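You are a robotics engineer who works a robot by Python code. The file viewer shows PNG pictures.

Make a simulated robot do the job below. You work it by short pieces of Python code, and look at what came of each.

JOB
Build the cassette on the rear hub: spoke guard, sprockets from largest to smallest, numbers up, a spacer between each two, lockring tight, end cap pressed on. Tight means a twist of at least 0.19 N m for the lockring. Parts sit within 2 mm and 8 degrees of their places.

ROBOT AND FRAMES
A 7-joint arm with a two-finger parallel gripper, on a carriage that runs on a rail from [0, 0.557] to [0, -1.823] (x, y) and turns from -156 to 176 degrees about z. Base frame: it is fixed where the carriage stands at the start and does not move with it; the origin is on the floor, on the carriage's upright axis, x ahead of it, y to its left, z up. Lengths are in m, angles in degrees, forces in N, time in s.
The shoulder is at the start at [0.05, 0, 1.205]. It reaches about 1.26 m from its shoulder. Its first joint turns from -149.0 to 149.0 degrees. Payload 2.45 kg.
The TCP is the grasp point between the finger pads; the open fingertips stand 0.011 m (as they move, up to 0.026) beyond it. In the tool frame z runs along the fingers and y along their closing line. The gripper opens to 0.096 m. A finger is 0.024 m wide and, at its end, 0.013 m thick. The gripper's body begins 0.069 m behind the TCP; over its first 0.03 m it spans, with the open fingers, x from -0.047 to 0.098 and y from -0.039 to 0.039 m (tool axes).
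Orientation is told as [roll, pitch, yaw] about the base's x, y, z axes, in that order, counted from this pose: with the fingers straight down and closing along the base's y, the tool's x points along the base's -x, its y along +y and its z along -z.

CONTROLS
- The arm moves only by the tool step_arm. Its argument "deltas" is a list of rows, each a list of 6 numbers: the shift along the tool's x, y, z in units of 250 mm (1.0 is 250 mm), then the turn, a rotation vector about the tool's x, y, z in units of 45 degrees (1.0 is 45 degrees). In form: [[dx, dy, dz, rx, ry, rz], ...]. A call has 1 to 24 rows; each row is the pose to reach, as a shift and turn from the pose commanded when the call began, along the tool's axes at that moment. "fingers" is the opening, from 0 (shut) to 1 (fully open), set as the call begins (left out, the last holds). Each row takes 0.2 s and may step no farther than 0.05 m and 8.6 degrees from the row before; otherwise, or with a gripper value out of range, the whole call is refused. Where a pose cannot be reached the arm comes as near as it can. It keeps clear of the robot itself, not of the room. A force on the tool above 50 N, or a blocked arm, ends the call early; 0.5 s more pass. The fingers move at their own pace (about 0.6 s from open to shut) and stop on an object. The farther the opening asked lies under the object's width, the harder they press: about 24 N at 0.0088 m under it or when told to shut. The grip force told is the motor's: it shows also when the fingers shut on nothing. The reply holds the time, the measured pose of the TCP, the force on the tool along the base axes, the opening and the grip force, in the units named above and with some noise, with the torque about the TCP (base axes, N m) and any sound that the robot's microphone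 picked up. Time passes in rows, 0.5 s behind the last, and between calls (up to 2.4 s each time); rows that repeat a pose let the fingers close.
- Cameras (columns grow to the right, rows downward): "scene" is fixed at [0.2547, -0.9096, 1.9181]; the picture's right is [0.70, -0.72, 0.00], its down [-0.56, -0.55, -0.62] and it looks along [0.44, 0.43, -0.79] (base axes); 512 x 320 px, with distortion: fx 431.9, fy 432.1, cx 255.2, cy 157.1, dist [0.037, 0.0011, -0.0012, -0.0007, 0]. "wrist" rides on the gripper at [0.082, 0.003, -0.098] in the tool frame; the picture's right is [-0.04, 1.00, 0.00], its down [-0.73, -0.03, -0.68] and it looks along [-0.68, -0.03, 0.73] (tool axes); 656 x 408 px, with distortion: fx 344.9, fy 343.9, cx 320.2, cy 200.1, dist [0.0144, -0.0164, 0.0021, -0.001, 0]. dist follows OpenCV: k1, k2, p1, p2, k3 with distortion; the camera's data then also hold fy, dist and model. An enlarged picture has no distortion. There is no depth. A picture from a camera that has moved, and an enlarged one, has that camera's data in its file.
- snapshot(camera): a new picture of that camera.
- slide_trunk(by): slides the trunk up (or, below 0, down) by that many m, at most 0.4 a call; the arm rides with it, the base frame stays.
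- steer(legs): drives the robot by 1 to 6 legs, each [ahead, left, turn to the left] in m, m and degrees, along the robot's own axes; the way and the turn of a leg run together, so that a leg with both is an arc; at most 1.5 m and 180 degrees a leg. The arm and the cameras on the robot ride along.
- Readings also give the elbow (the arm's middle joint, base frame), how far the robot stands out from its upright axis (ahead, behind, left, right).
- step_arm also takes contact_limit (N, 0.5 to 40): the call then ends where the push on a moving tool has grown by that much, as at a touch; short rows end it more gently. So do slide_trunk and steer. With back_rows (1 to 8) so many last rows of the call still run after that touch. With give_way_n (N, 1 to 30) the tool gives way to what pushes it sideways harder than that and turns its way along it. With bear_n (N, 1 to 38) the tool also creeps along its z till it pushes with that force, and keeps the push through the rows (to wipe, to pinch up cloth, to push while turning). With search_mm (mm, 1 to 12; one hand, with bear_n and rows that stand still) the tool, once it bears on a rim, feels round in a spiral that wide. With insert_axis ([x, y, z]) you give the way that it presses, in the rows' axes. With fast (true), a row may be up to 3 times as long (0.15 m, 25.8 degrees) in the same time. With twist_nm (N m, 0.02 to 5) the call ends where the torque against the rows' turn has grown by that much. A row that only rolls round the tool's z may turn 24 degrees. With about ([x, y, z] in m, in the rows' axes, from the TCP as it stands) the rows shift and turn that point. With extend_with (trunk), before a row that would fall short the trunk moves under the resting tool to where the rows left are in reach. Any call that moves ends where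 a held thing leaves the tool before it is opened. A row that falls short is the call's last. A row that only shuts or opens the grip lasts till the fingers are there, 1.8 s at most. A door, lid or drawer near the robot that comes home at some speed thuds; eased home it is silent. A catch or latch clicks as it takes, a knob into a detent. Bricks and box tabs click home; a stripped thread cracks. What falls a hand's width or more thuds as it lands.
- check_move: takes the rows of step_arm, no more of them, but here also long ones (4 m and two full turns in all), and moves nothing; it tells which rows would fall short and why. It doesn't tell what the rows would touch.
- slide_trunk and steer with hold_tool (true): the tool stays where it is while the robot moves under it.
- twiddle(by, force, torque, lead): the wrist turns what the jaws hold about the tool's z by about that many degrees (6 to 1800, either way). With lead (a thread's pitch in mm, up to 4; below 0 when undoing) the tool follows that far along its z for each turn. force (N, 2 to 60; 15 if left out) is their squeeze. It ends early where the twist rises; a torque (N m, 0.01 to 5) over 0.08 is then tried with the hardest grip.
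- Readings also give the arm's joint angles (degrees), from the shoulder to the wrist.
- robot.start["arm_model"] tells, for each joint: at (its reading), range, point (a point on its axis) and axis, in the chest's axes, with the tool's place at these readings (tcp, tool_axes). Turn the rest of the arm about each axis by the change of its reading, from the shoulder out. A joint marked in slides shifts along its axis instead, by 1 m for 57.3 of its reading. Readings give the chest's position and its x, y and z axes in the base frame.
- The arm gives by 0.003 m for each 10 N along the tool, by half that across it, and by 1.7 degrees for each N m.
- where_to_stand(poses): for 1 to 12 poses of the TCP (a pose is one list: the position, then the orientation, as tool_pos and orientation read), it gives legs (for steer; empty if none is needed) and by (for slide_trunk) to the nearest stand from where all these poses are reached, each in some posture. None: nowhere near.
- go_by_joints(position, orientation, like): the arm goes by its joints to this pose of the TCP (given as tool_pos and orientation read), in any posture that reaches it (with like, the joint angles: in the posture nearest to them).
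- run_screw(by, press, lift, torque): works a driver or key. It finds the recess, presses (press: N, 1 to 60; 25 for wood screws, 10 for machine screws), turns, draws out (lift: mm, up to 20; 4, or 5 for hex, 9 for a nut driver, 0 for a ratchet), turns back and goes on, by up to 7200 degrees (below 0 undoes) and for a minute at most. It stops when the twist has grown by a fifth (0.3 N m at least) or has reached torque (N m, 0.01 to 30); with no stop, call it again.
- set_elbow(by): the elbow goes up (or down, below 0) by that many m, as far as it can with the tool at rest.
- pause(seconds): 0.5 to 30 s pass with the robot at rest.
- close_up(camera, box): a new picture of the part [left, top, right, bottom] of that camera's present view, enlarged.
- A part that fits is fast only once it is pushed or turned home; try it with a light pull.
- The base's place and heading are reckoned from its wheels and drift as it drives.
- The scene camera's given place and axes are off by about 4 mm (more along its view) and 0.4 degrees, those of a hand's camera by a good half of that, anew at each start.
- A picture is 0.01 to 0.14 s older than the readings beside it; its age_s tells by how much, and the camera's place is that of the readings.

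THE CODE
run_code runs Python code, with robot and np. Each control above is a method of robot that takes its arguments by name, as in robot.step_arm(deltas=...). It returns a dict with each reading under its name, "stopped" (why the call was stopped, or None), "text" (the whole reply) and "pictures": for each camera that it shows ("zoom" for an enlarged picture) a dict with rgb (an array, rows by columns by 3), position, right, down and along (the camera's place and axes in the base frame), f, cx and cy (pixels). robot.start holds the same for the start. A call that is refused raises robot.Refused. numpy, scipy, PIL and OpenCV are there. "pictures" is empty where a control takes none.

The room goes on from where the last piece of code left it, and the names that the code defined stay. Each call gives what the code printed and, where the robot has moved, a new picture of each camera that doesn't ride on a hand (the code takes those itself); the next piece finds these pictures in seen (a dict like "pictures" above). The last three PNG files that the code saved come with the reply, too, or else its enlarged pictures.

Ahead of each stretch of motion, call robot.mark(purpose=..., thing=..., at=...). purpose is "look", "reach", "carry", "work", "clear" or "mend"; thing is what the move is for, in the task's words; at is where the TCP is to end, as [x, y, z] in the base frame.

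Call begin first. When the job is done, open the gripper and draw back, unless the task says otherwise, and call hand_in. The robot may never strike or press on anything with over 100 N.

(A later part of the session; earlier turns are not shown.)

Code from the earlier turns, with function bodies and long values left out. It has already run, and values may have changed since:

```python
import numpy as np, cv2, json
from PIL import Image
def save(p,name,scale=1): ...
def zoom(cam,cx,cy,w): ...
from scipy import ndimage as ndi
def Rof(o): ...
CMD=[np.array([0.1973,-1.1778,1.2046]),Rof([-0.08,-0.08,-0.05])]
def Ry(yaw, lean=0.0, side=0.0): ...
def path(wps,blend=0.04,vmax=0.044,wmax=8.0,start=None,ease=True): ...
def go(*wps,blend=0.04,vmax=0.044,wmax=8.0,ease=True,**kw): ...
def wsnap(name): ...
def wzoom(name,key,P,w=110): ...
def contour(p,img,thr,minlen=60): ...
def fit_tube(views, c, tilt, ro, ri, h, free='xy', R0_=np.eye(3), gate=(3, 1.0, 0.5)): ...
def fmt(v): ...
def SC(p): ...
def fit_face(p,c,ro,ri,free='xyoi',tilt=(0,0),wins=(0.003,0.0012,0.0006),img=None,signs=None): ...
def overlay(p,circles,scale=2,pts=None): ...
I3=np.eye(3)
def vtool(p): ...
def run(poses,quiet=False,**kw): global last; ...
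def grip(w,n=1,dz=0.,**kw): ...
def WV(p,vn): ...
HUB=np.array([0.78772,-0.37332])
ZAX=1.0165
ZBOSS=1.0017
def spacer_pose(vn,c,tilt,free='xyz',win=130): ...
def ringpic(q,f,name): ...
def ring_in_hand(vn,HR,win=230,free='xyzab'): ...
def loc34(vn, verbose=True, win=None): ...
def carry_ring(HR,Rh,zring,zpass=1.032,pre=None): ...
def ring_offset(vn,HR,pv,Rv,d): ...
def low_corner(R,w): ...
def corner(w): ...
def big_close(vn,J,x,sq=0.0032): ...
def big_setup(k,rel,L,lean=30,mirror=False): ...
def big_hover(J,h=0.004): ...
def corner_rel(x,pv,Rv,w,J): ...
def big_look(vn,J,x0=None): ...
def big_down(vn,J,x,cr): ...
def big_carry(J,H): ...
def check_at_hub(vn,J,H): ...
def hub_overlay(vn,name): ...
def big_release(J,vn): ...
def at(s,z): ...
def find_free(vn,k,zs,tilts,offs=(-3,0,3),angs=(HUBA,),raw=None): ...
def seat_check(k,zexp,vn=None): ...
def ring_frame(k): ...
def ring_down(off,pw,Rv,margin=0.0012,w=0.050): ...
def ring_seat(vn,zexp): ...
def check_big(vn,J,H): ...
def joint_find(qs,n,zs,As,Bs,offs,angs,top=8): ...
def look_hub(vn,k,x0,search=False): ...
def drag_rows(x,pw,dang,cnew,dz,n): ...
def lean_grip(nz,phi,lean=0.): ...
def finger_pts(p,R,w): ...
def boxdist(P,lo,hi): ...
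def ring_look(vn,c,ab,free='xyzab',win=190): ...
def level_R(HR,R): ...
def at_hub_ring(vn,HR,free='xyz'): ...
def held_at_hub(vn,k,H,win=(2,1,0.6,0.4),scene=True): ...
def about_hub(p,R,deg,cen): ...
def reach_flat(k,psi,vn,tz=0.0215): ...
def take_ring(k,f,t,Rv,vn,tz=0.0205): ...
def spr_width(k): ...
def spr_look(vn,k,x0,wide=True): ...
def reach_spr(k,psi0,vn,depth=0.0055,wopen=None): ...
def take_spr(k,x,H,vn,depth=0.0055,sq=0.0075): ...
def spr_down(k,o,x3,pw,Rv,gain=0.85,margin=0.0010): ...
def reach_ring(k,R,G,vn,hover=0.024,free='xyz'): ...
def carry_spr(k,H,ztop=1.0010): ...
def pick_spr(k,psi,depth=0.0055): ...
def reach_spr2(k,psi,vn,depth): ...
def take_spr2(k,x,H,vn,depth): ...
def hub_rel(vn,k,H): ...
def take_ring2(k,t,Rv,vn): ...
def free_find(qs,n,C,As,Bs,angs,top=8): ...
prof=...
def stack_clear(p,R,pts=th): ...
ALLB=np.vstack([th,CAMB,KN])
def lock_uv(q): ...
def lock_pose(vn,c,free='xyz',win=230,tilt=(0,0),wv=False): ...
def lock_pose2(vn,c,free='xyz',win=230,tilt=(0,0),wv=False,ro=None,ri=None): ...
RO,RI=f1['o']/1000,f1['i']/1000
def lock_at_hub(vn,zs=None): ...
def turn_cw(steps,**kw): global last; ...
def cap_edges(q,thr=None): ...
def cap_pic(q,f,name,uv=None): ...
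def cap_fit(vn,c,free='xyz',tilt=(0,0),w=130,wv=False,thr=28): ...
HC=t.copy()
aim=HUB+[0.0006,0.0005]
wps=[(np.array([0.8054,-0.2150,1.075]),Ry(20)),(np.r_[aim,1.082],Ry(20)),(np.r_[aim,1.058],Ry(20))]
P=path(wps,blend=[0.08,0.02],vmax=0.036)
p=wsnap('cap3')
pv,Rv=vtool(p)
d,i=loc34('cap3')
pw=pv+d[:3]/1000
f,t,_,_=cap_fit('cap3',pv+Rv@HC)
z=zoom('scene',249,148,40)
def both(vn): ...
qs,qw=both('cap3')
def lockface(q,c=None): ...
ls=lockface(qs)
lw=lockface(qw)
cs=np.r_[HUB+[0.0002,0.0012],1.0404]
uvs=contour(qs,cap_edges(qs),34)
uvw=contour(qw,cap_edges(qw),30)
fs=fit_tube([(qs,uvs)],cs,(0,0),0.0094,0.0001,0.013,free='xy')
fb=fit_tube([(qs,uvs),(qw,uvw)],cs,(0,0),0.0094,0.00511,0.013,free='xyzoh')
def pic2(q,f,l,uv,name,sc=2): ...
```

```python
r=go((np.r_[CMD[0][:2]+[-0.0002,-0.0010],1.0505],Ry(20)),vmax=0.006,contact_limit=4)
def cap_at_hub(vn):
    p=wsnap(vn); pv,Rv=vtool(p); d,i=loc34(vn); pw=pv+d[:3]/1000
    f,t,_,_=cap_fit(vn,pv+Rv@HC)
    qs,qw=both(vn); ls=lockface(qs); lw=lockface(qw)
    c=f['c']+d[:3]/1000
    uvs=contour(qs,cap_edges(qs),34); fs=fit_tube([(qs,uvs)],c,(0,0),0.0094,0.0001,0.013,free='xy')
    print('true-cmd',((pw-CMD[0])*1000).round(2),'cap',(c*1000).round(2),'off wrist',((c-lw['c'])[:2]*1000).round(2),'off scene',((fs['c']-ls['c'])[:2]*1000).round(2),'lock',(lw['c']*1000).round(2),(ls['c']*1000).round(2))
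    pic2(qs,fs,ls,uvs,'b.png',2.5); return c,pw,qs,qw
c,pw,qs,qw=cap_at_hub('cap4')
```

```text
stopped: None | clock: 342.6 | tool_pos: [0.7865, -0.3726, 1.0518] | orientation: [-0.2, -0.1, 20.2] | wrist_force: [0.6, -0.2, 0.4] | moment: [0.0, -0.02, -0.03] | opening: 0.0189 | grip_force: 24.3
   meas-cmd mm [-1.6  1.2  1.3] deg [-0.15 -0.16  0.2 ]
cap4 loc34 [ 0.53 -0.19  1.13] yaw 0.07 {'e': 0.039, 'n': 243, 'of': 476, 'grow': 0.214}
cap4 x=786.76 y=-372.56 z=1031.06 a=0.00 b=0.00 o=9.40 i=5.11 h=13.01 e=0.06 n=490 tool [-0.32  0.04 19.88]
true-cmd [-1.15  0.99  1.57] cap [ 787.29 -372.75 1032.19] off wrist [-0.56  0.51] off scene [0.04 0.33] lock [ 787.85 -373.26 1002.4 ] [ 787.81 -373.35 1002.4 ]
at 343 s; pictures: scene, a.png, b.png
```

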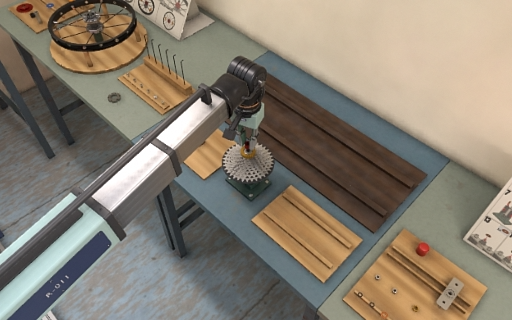

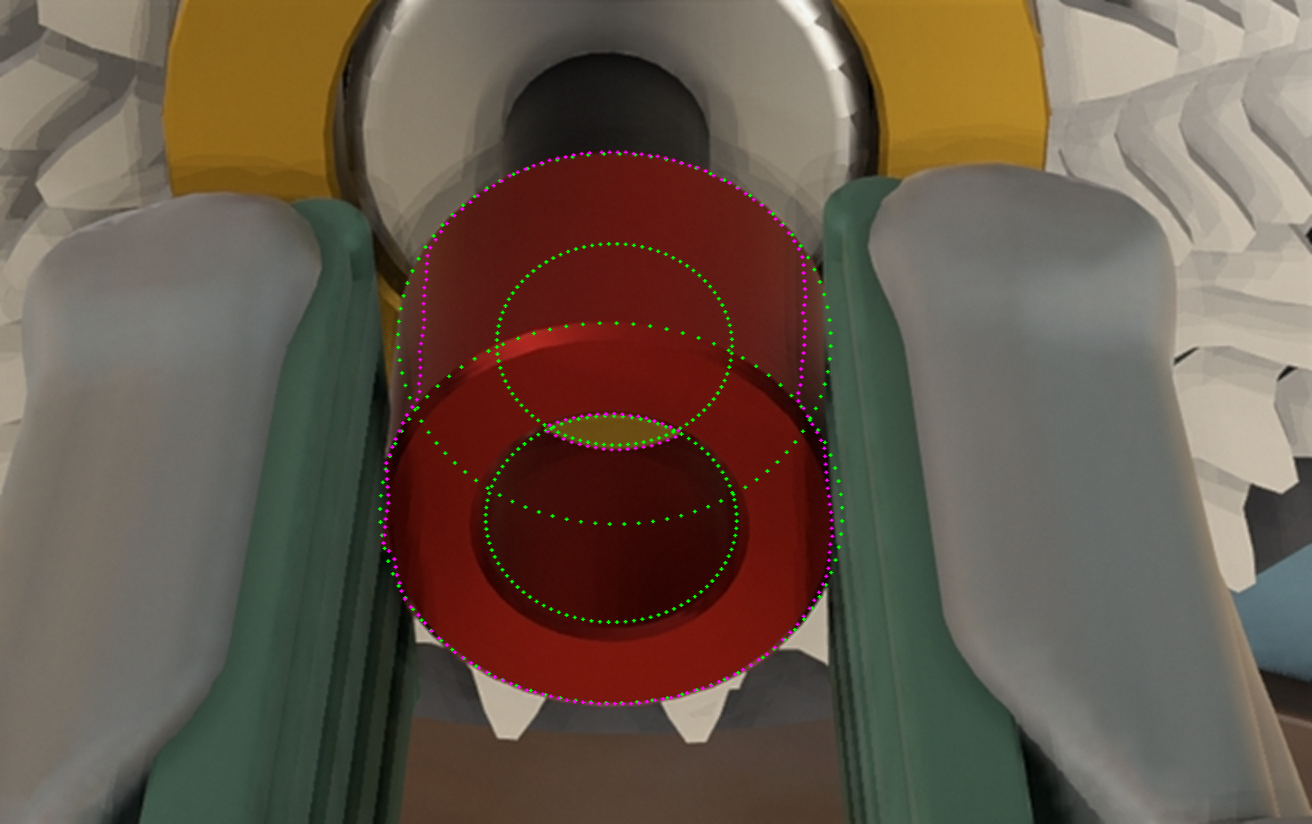

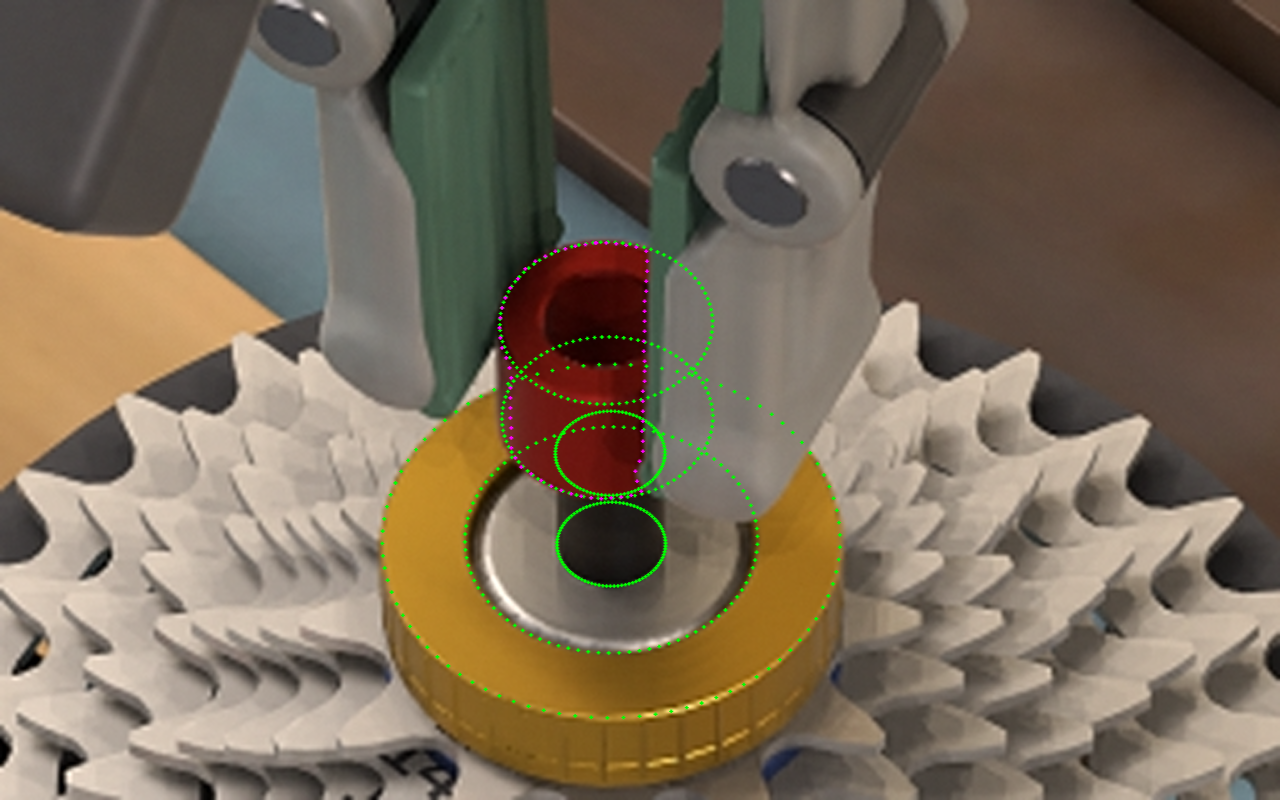

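```python
xy=CMD[0][:2]+[0.0002,-0.0004]
poses=[(np.r_[xy,z],Ry(20)) for z in np.linspace(1.0485,1.0325,9)]
r=run(poses,contact_limit=7); print(r['text'])
c,pw,qs,qw=cap_at_hub('cap5')
```

```text
stopped: None | clock: 344.6 | tool_pos: [0.7886, -0.3732, 1.0342] | orientation: [-0.1, -0.2, 20.2] | wrist_force: [-0.8, 1.4, 3.4] | moment: [0.03, 0.03, -0.04] | opening: 0.0189 | grip_force: 24.0
   meas-cmd mm [0.3 1.  1.7] deg [-0.03 -0.22  0.2 ]
clock: 344.6
tool_pos: [0.7886, -0.3732, 1.0342]
orientation: [-0.1, -0.2, 20.2]
wrist_force: [-0.8, 1.4, 3.4]
moment: [0.03, 0.03, -0.04]
opening: 0.0189
grip_force: 24.0
joint angles: [-6.5, 93.5, 8.1, 8.1, 0.0, -93.5, -13.7]
elbow: [0.6911, -0.384, 1.2448]
joints allow a turn about the tool's z of: [180.0, -150.0]
trunk travel left (down, up): [-0.71, 0.0]
robot x, y, heading: [-0.0039, -0.4557, 0.2]
stands out: [0.837, 0.267, 1.224, 1.576]
chest position: [-0.001, -0.4579, 1.2059]
chest axes: [[1.0, 0.0, 0.0003], [0.0, 1.0, -0.0001], [-0.0003, 0.0001, 1.0]]
cap5 loc34 [0.52 0.33 0.71] yaw 0.11 {'e': 0.051, 'n': 259, 'of': 476, 'grow': 0.206}
cap5 x=787.43 y=-374.07 z=1014.52 a=0.00 b=0.00 o=9.40 i=5.11 h=13.01 e=0.03 n=436 tool [-0.28  0.1  19.76]
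true-cmd [-0.62  0.27  2.49] cap [ 787.95 -373.74 1015.23] off wrist [ 0.31 -0.43] off scene [ 0.66 -0.1 ] lock [ 787.64 -373.31 1002.4 ] [ 787.72 -373.81 1002.4 ]
at 345 s; pictures: scene, a.png, b.png
```

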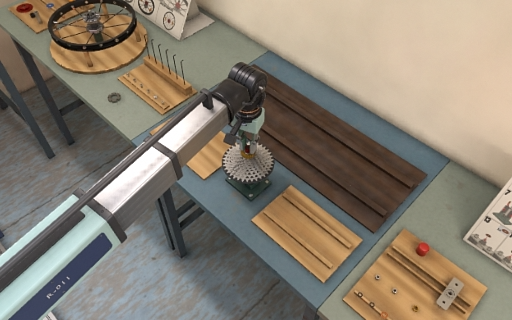

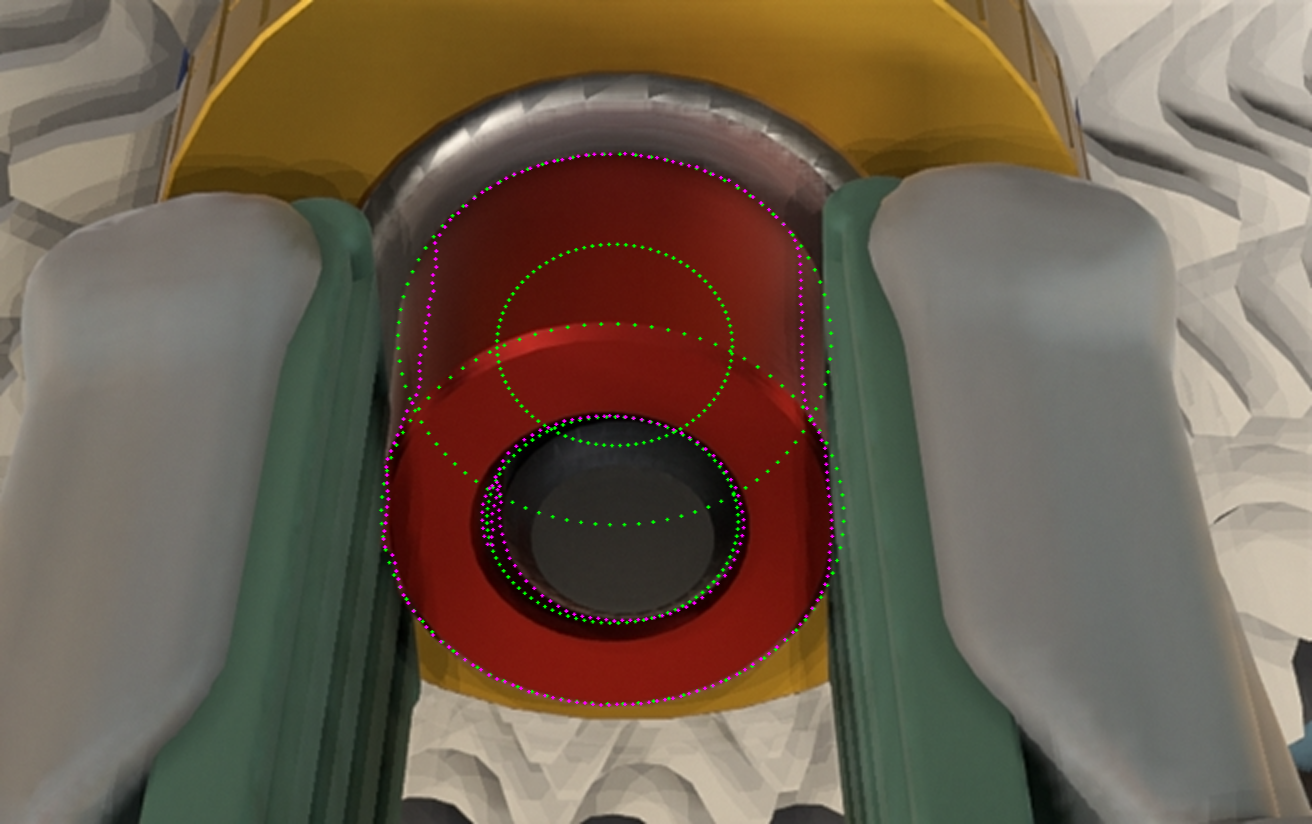

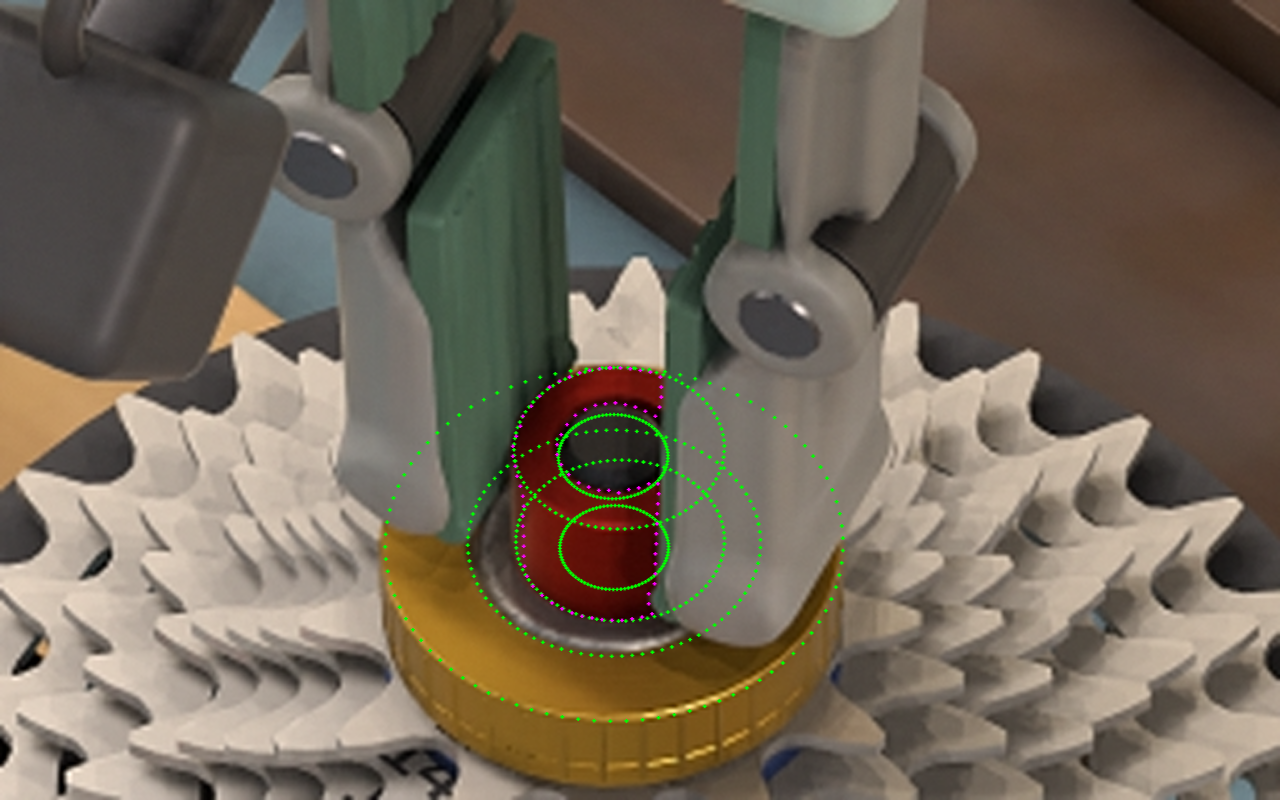

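```python
robot.mark(purpose='work',thing='end cap',at=[float(HUB[0]),float(HUB[1]),1.033])
r=robot.step_arm(deltas=[[0,0,0,0,0,0]]*7,bear_n=24); last=r; print(r['text'])
c,pw,qs,qw=cap_at_hub('cap6')
```

```text
clock: 346.4
tool_pos: [0.788, -0.3734, 1.0281]
orientation: [0.0, -0.3, 20.0]
wrist_force: [0.7, 2.6, 22.1]
mean force: [-0.44, 2.57, 14.58]
moment: [0.09, 0.04, -0.08]
opening: 0.0189
grip_force: 23.3
joint angles: [-6.4, 92.9, 8.1, 8.1, 0.1, -92.7, -13.6]
elbow: [0.6878, -0.3862, 1.2352]
joints allow a turn about the tool's z of: [180.0, -150.0]
trunk travel left (down, up): [-0.71, 0.0]
robot x, y, heading: [-0.0039, -0.4557, 0.2]
stands out: [0.837, 0.267, 1.224, 1.576]
chest position: [-0.001, -0.457, 1.2053]
chest axes: [[1.0, 0.0001, 0.0015], [-0.0001, 1.0, -0.0001], [-0.0015, 0.0001, 1.0]]
heard: snap
cap6 loc34 [ 0.53  0.59 -0.73] yaw 0.16 {'e': 0.052, 'n': 255, 'of': 476, 'grow': 0.227}
cap6 x=790.47 y=-374.19 z=1007.00 a=0.00 b=0.00 o=9.40 i=5.11 h=13.01 e=0.03 n=145 tool [-3.08 -1.05 21.96]
true-cmd [-0.69  0.52 -4.28] cap [ 791.   -373.61 1006.27] off wrist [ 3.35 -0.29] off scene [3.64 1.88] lock [ 787.65 -373.32 1002.4 ] [ 787.83 -373.93 1002.4 ]
at 346 s; pictures: scene, a.png, b.png
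```

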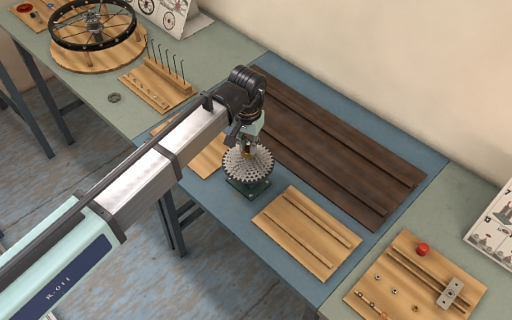

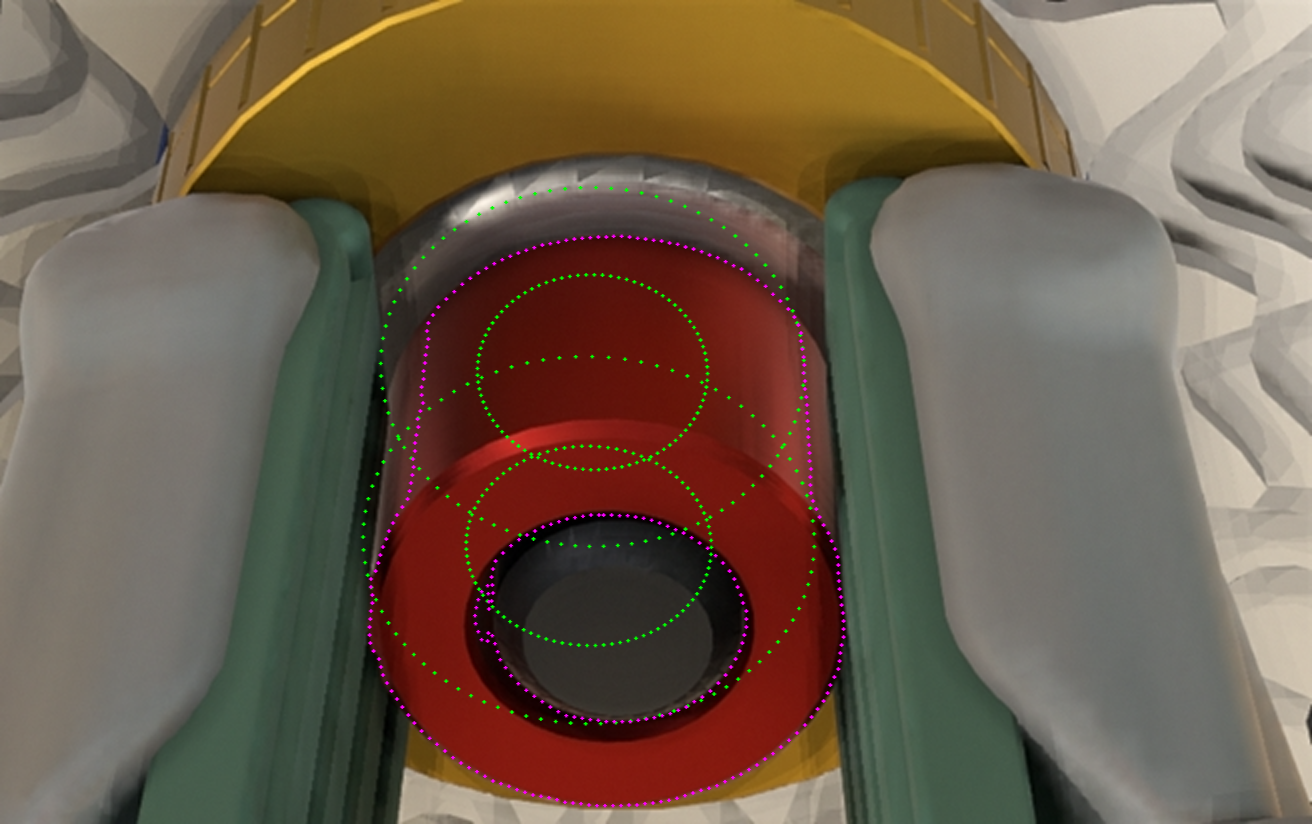

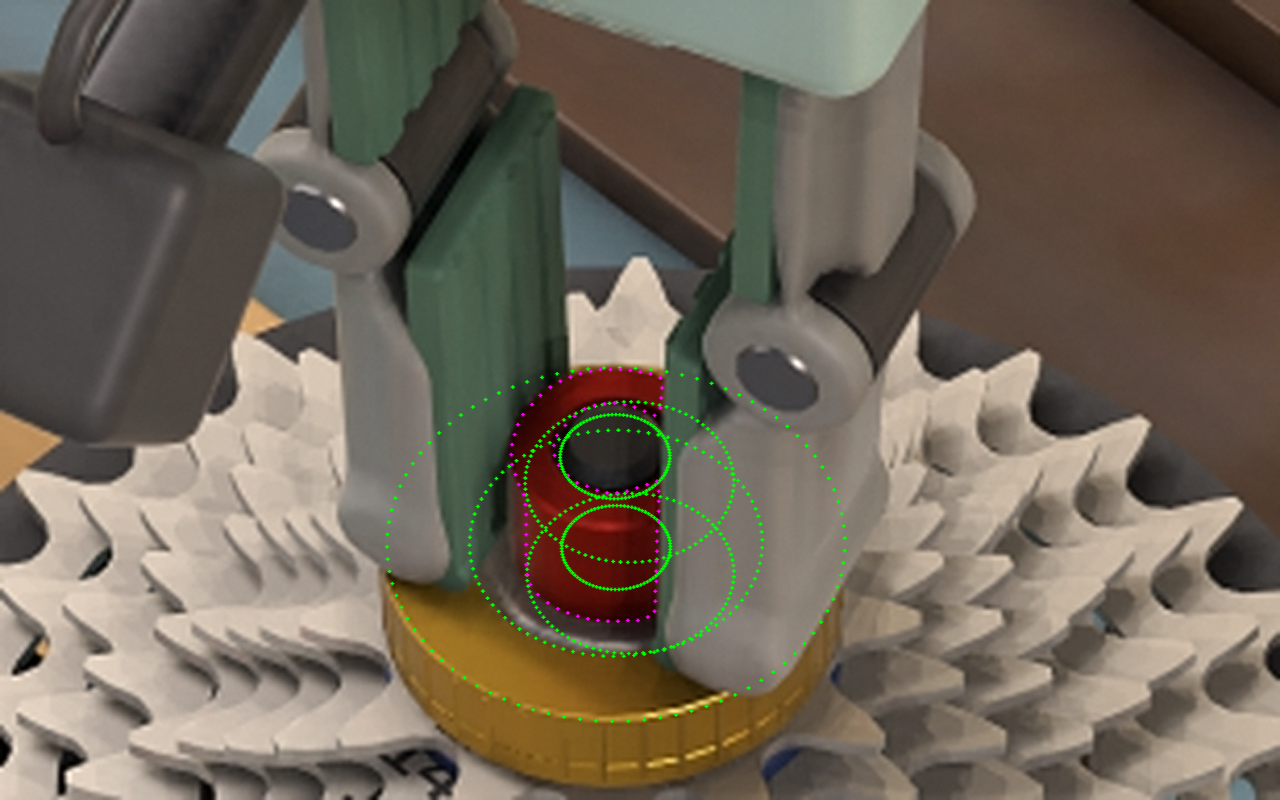

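```python
rows=[[0,0,-x/0.25,0,0,0] for x in (0.003,0.006,0.0085,0.011,0.011,0.011)]
r=robot.step_arm(deltas=rows,fingers=0.0170/0.096); last=r; print(r['text'])
CMD[0]=np.array(r['tool_pos']); CMD[1]=Rof(r['orientation'])
vn='cap7'; p=wsnap(vn); pv,Rv=vtool(p); d,i=loc34(vn); pw=pv+d[:3]/1000
f,t,_,_=cap_fit(vn,np.r_[HUB,1.0152]-d[:3]/1000); print('cap',(f['c']*1000+d[:3]).round(2),'tool',(pw*1000).round(2))
z=zoom('scene',249,146,42); save(z,'z.png',2)
```

```text
clock: 347.7
tool_pos: [0.788, -0.3732, 1.0282]
orientation: [0.1, -0.2, 20.0]
wrist_force: [-3.1, 2.2, -1.4]
mean force: [-2.37, 2.37, -1.18]
moment: [0.05, 0.07, -0.04]
opening: 0.0189
grip_force: 3.8
joint angles: [-6.4, 93.1, 8.1, 8.1, 0.2, -92.9, -13.6]
elbow: [0.6844, -0.3852, 1.2376]
joints allow a turn about the tool's z of: [180.0, -150.0]
trunk travel left (down, up): [-0.71, 0.0]
robot x, y, heading: [-0.0039, -0.4557, 0.2]
stands out: [0.837, 0.267, 1.224, 1.576]
chest position: [0.0008, -0.4576, 1.2052]
chest axes: [[1.0, 0.0, 0.0], [0.0, 1.0, -0.0002], [0.0, 0.0002, 1.0]]
cap7 loc34 [ 0.24 -0.56  0.13] yaw 0.19 {'e': 0.044, 'n': 255, 'of': 476, 'grow': 0.202}
cap7 x=787.30 y=-372.80 z=1015.42 a=0.00 b=0.00 o=9.40 i=5.11 h=13.01 e=0.03 n=474 tool [ 0.23  0.09 12.75]
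cap [ 787.54 -373.36 1015.55] tool [ 787.77 -373.4  1028.31]
at 348 s; pictures: scene, a.png, z.png
```

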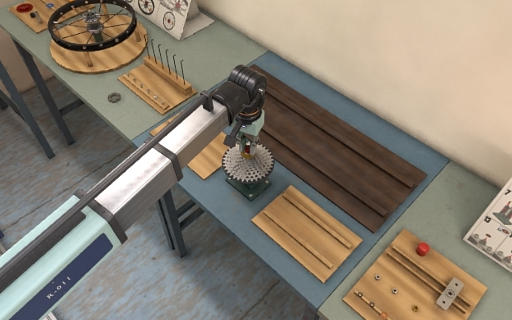

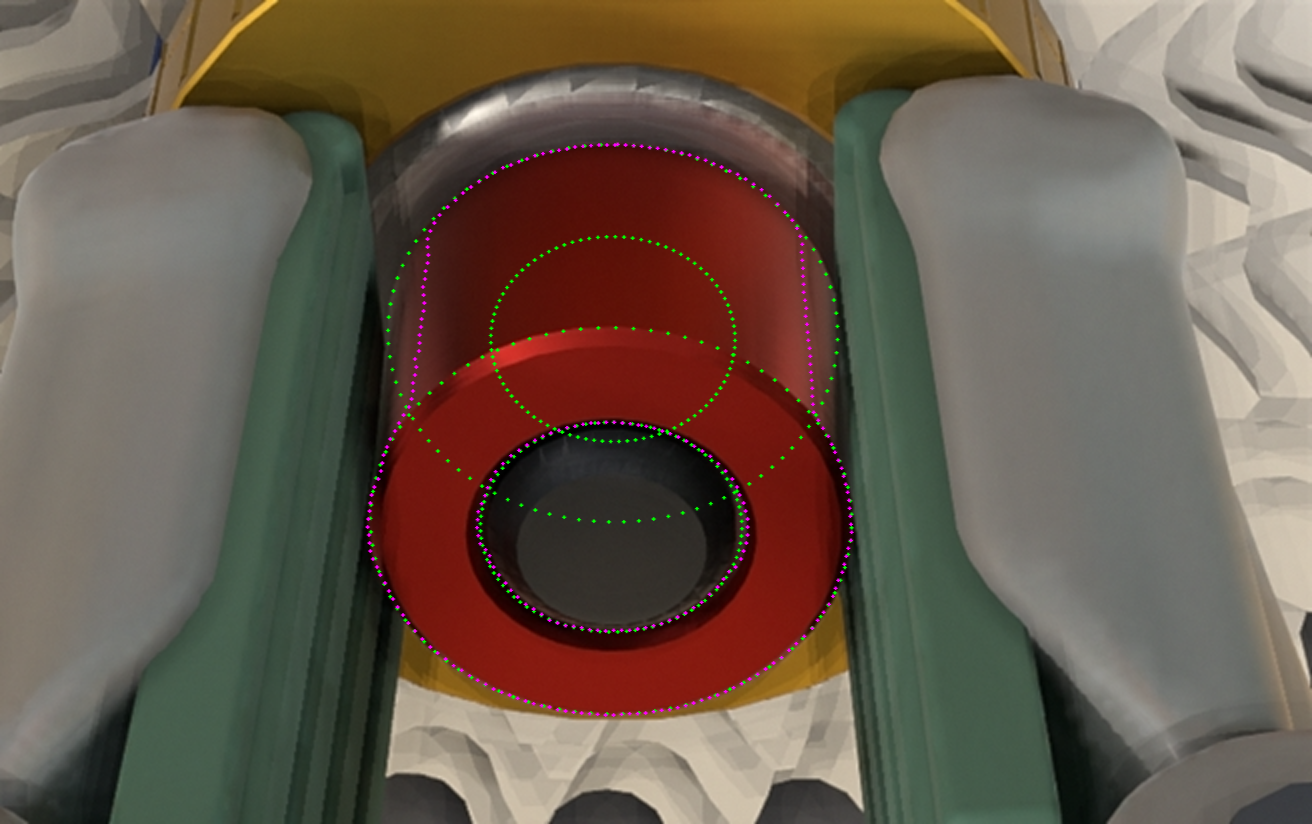

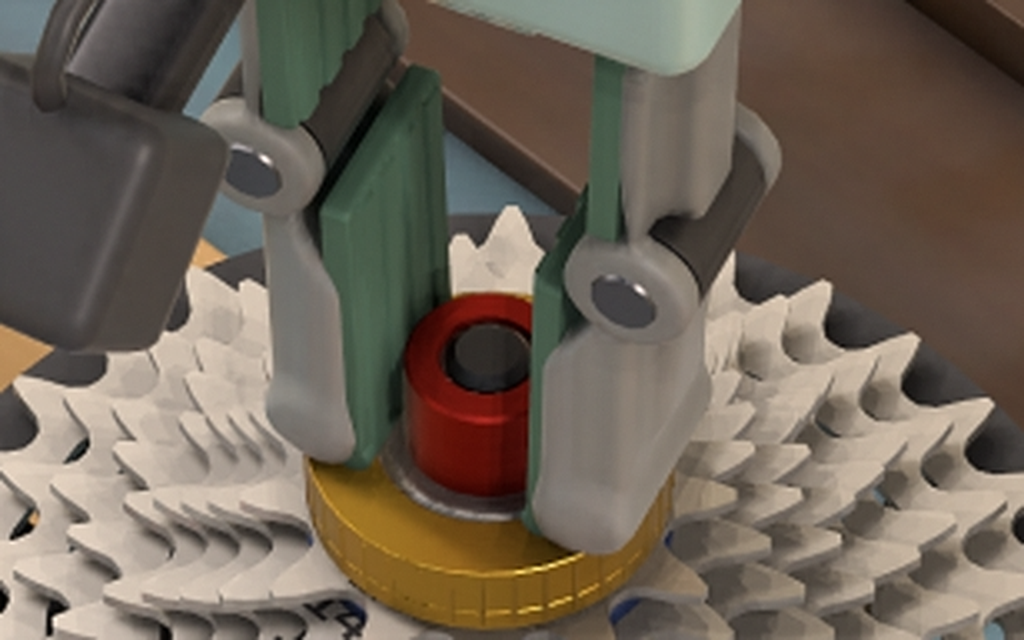

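```python
rows=[[0,0,-x/0.25,0,0,0] for x in (0.0025,0.005,0.007)]
r=robot.step_arm(deltas=rows); last=r; print(r['text'])
CMD[0]=np.array(r['tool_pos']); CMD[1]=Rof(r['orientation'])
vn='cap8'; p=wsnap(vn); pv,Rv=vtool(p); d,i=loc34(vn); pw=pv+d[:3]/1000
f,t,_,_=cap_fit(vn,np.r_[HUB,1.0152]-d[:3]/1000); print('cap',(f['c']*1000+d[:3]).round(2),'tool',(pw*1000).round(2))
z=zoom('scene',249,146,42); save(z,'z.png',2)
```

```text
clock: 348.9
tool_pos: [0.7887, -0.3736, 1.0346]
orientation: [0.3, -0.3, 20.1]
wrist_force: [-0.8, 3.6, -2.3]
moment: [0.12, 0.02, 0.0]
opening: 0.0189
grip_force: 4.7
joint angles: [-6.4, 93.6, 8.1, 8.1, 0.3, -93.3, -13.7]
elbow: [0.6861, -0.3858, 1.2422]
joints allow a turn about the tool's z of: [180.0, -150.0]
trunk travel left (down, up): [-0.71, 0.0]
robot x, y, heading: [-0.0039, -0.4557, 0.2]
stands out: [0.837, 0.267, 1.224, 1.576]
chest position: [0.0009, -0.4575, 1.2053]
chest axes: [[1.0, 0.0001, -0.0001], [-0.0001, 1.0, -0.0003], [0.0001, 0.0003, 1.0]]
cap8 loc34 [-0.26 -0.26 -0.08] yaw 0.12 {'e': 0.049, 'n': 260, 'of': 476, 'grow': 0.202}
cap8 x=787.80 y=-373.14 z=1015.58 a=0.00 b=0.00 o=9.40 i=5.11 h=13.01 e=0.04 n=468 tool [ 0.21  0.06 19.25]
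cap [ 787.54 -373.41 1015.5 ] tool [ 787.68 -373.49 1034.75]
at 349 s; pictures: scene, a.png, z.png
```

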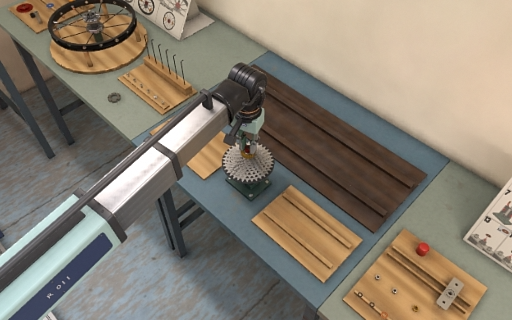

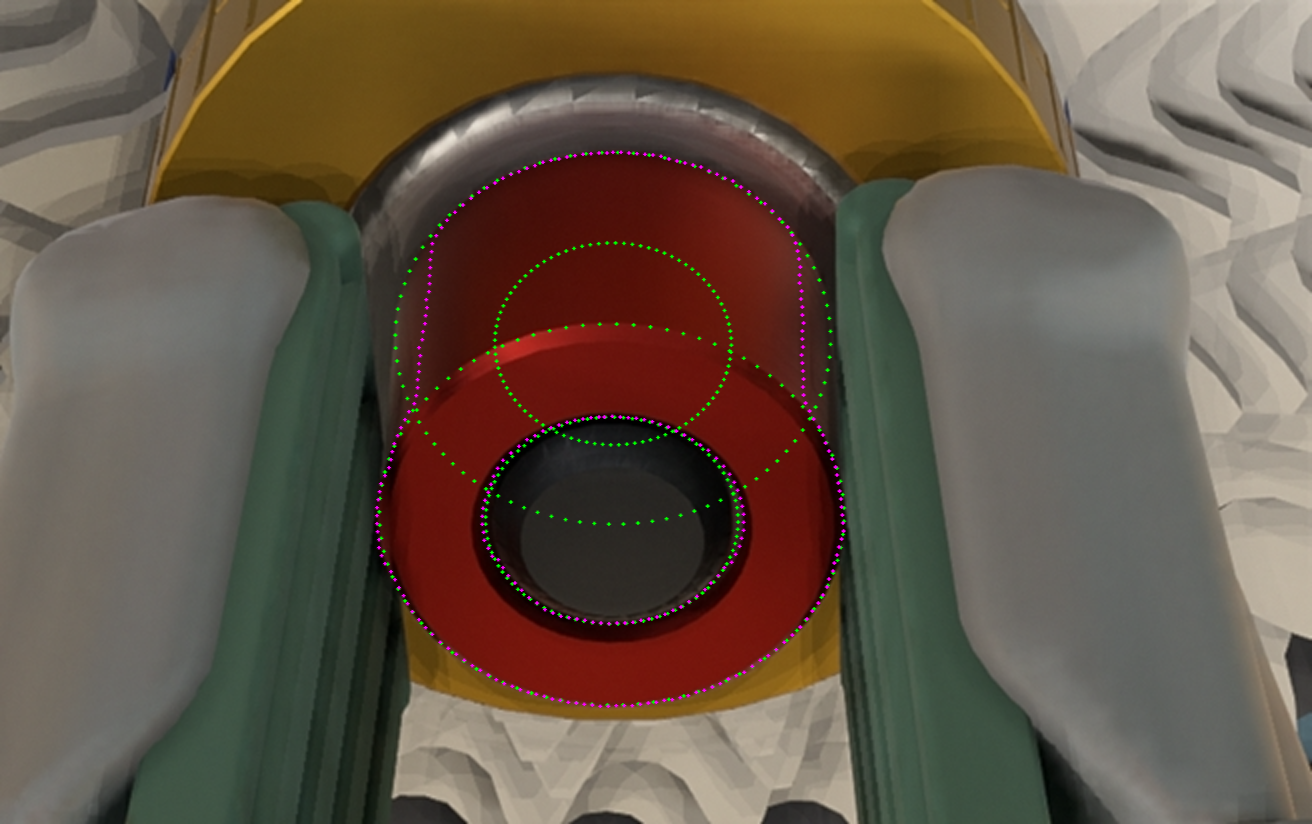

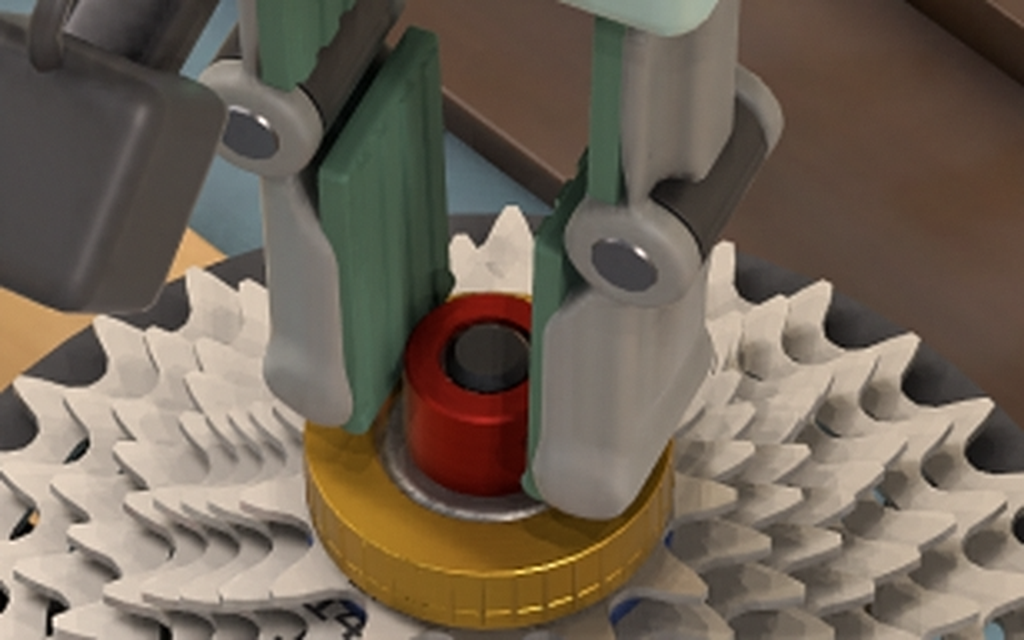

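```python
ref_scene=qs
end=np.array([0.725,-0.35,1.145])
robot.mark(purpose='clear',thing='end cap',at=[float(x) for x in end])
p0=CMD[0].copy()
poses=[(p0+[0,0,0.001],CMD[1].copy())]+path([(p0+[0,0,0.07],Ry(20)),(end,Ry(20))],blend=0.03,vmax=0.036,start=[p0+[0,0,0.001],CMD[1]])
r=run(poses,fingers=1.0)
s=robot.snapshot(camera='scene')['pictures']['scene']
zf=zoom('scene',249,156,100); save(zf,'z.png',2)
p=wsnap('fin'); save(p,'w.png',1.5)
zw=wzoom('fin','all',np.r_[HUB,0.975],300); save(zw,'a.png',2)
```

```text
stopped: None | clock: 352.0 | tool_pos: [0.7241, -0.35, 1.1461] | orientation: [-0.2, 0.2, 19.9] | wrist_force: [-0.2, -0.3, 0.4] | moment: [0.0, 0.0, -0.01] | opening: 0.0956 | grip_force: 0.0
   meas-cmd mm [-0.9  0.   1.1] deg [-0.26  0.12 -0.1 ]
at 352 s; pictures: scene, z.png, w.png, a.png
```

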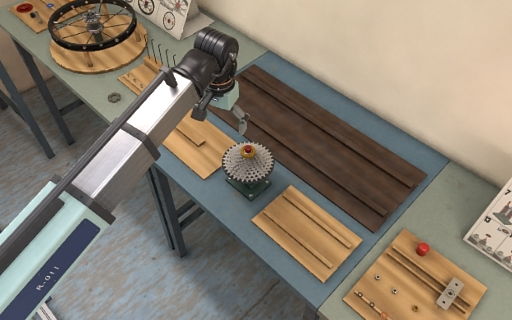

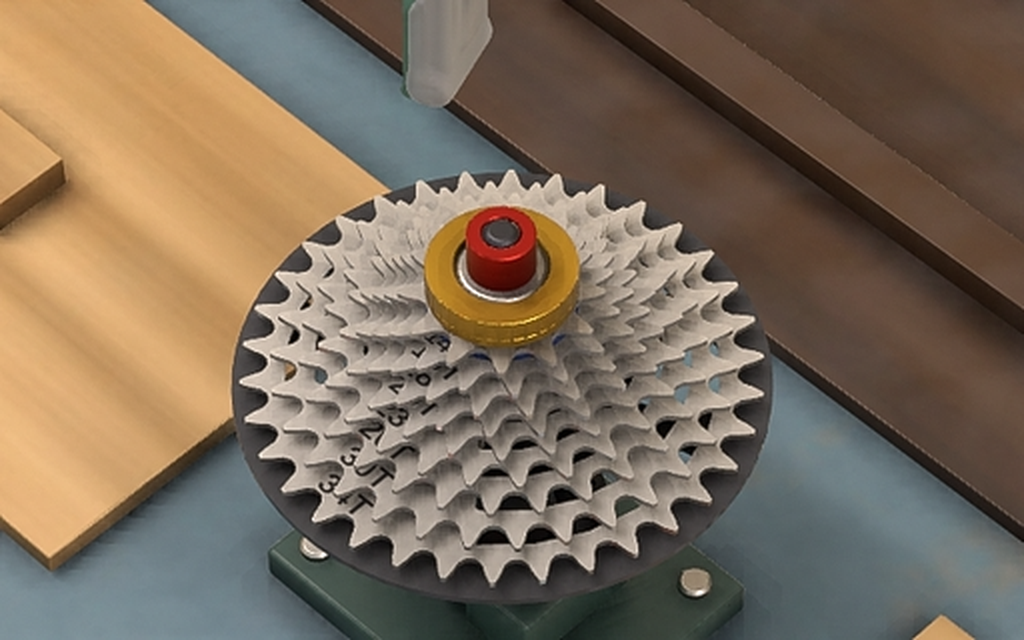

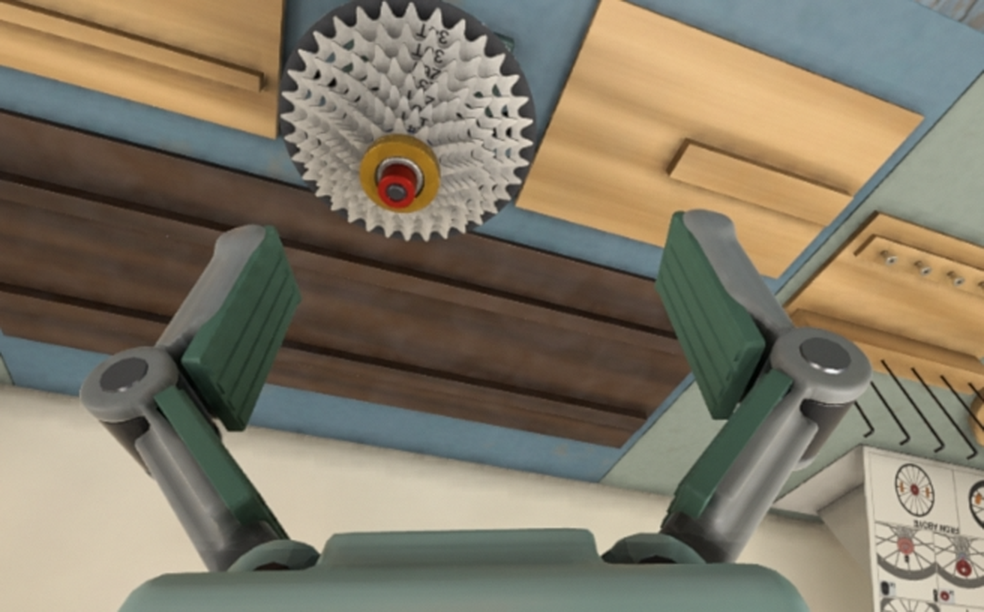

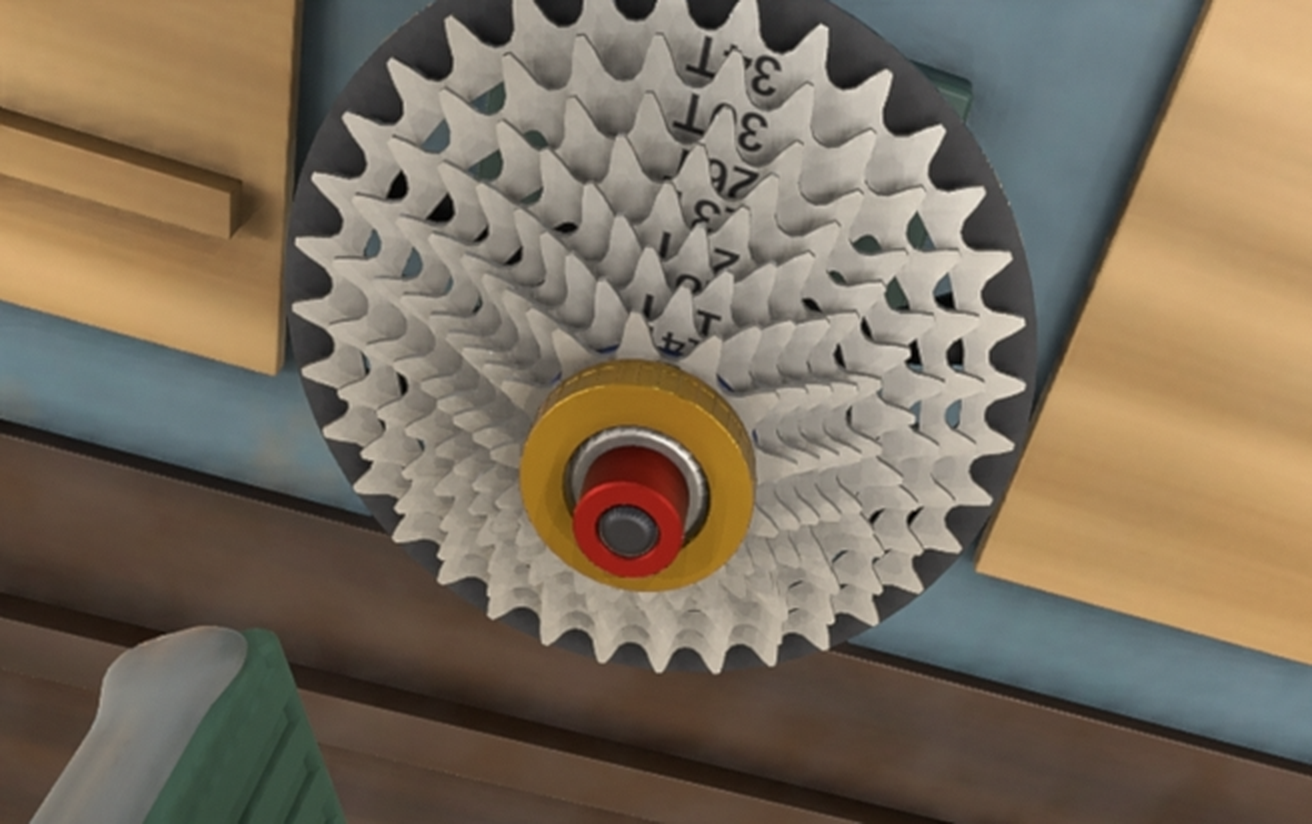

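```python
qs=SC(zoom('scene',249,146,42)); ls=lockface(qs); print('lock',fmt(ls))
l2=fit_face(qs,ls['c'],RO,RI,free='xyab',wins=(0.0008,0.0006),img=ndi.gaussian_filter(qs['rgb'][...,1].astype(float)-qs['rgb'][...,2],0.8),signs=(-1,1)); print('lock tilt',fmt(l2))
uvs=contour(qs,cap_edges(qs),34); fs=fit_tube([(qs,uvs)],np.r_[HUB,1.0153],(0,0),0.0094,0.0001,0.013,free='xy'); print('cap',fmt(fs))
save(qs,'b.png',2.5)
s0=robot.start['pictures']['scene']['rgb']; s=robot.snapshot(camera='scene')['pictures']['scene']['rgb']
Image.fromarray(np.vstack([s0,s])).resize((1024,1280),Image.LANCZOS).save('s.png')
```

```text
lock x=787.78 y=-373.36 z=1002.40 a=0.00 b=0.00 o=20.63 i=13.19 h=0.00 e=0.05 n=265
lock tilt x=787.79 y=-373.36 z=1002.40 a=0.12 b=0.07 o=20.63 i=13.19 h=0.00 e=0.06 n=286
cap x=787.79 y=-373.35 z=1015.30 a=0.00 b=0.00 o=9.40 i=0.10 h=13.00 e=0.07 n=169
at 352 s; pictures: b.png, s.png
```

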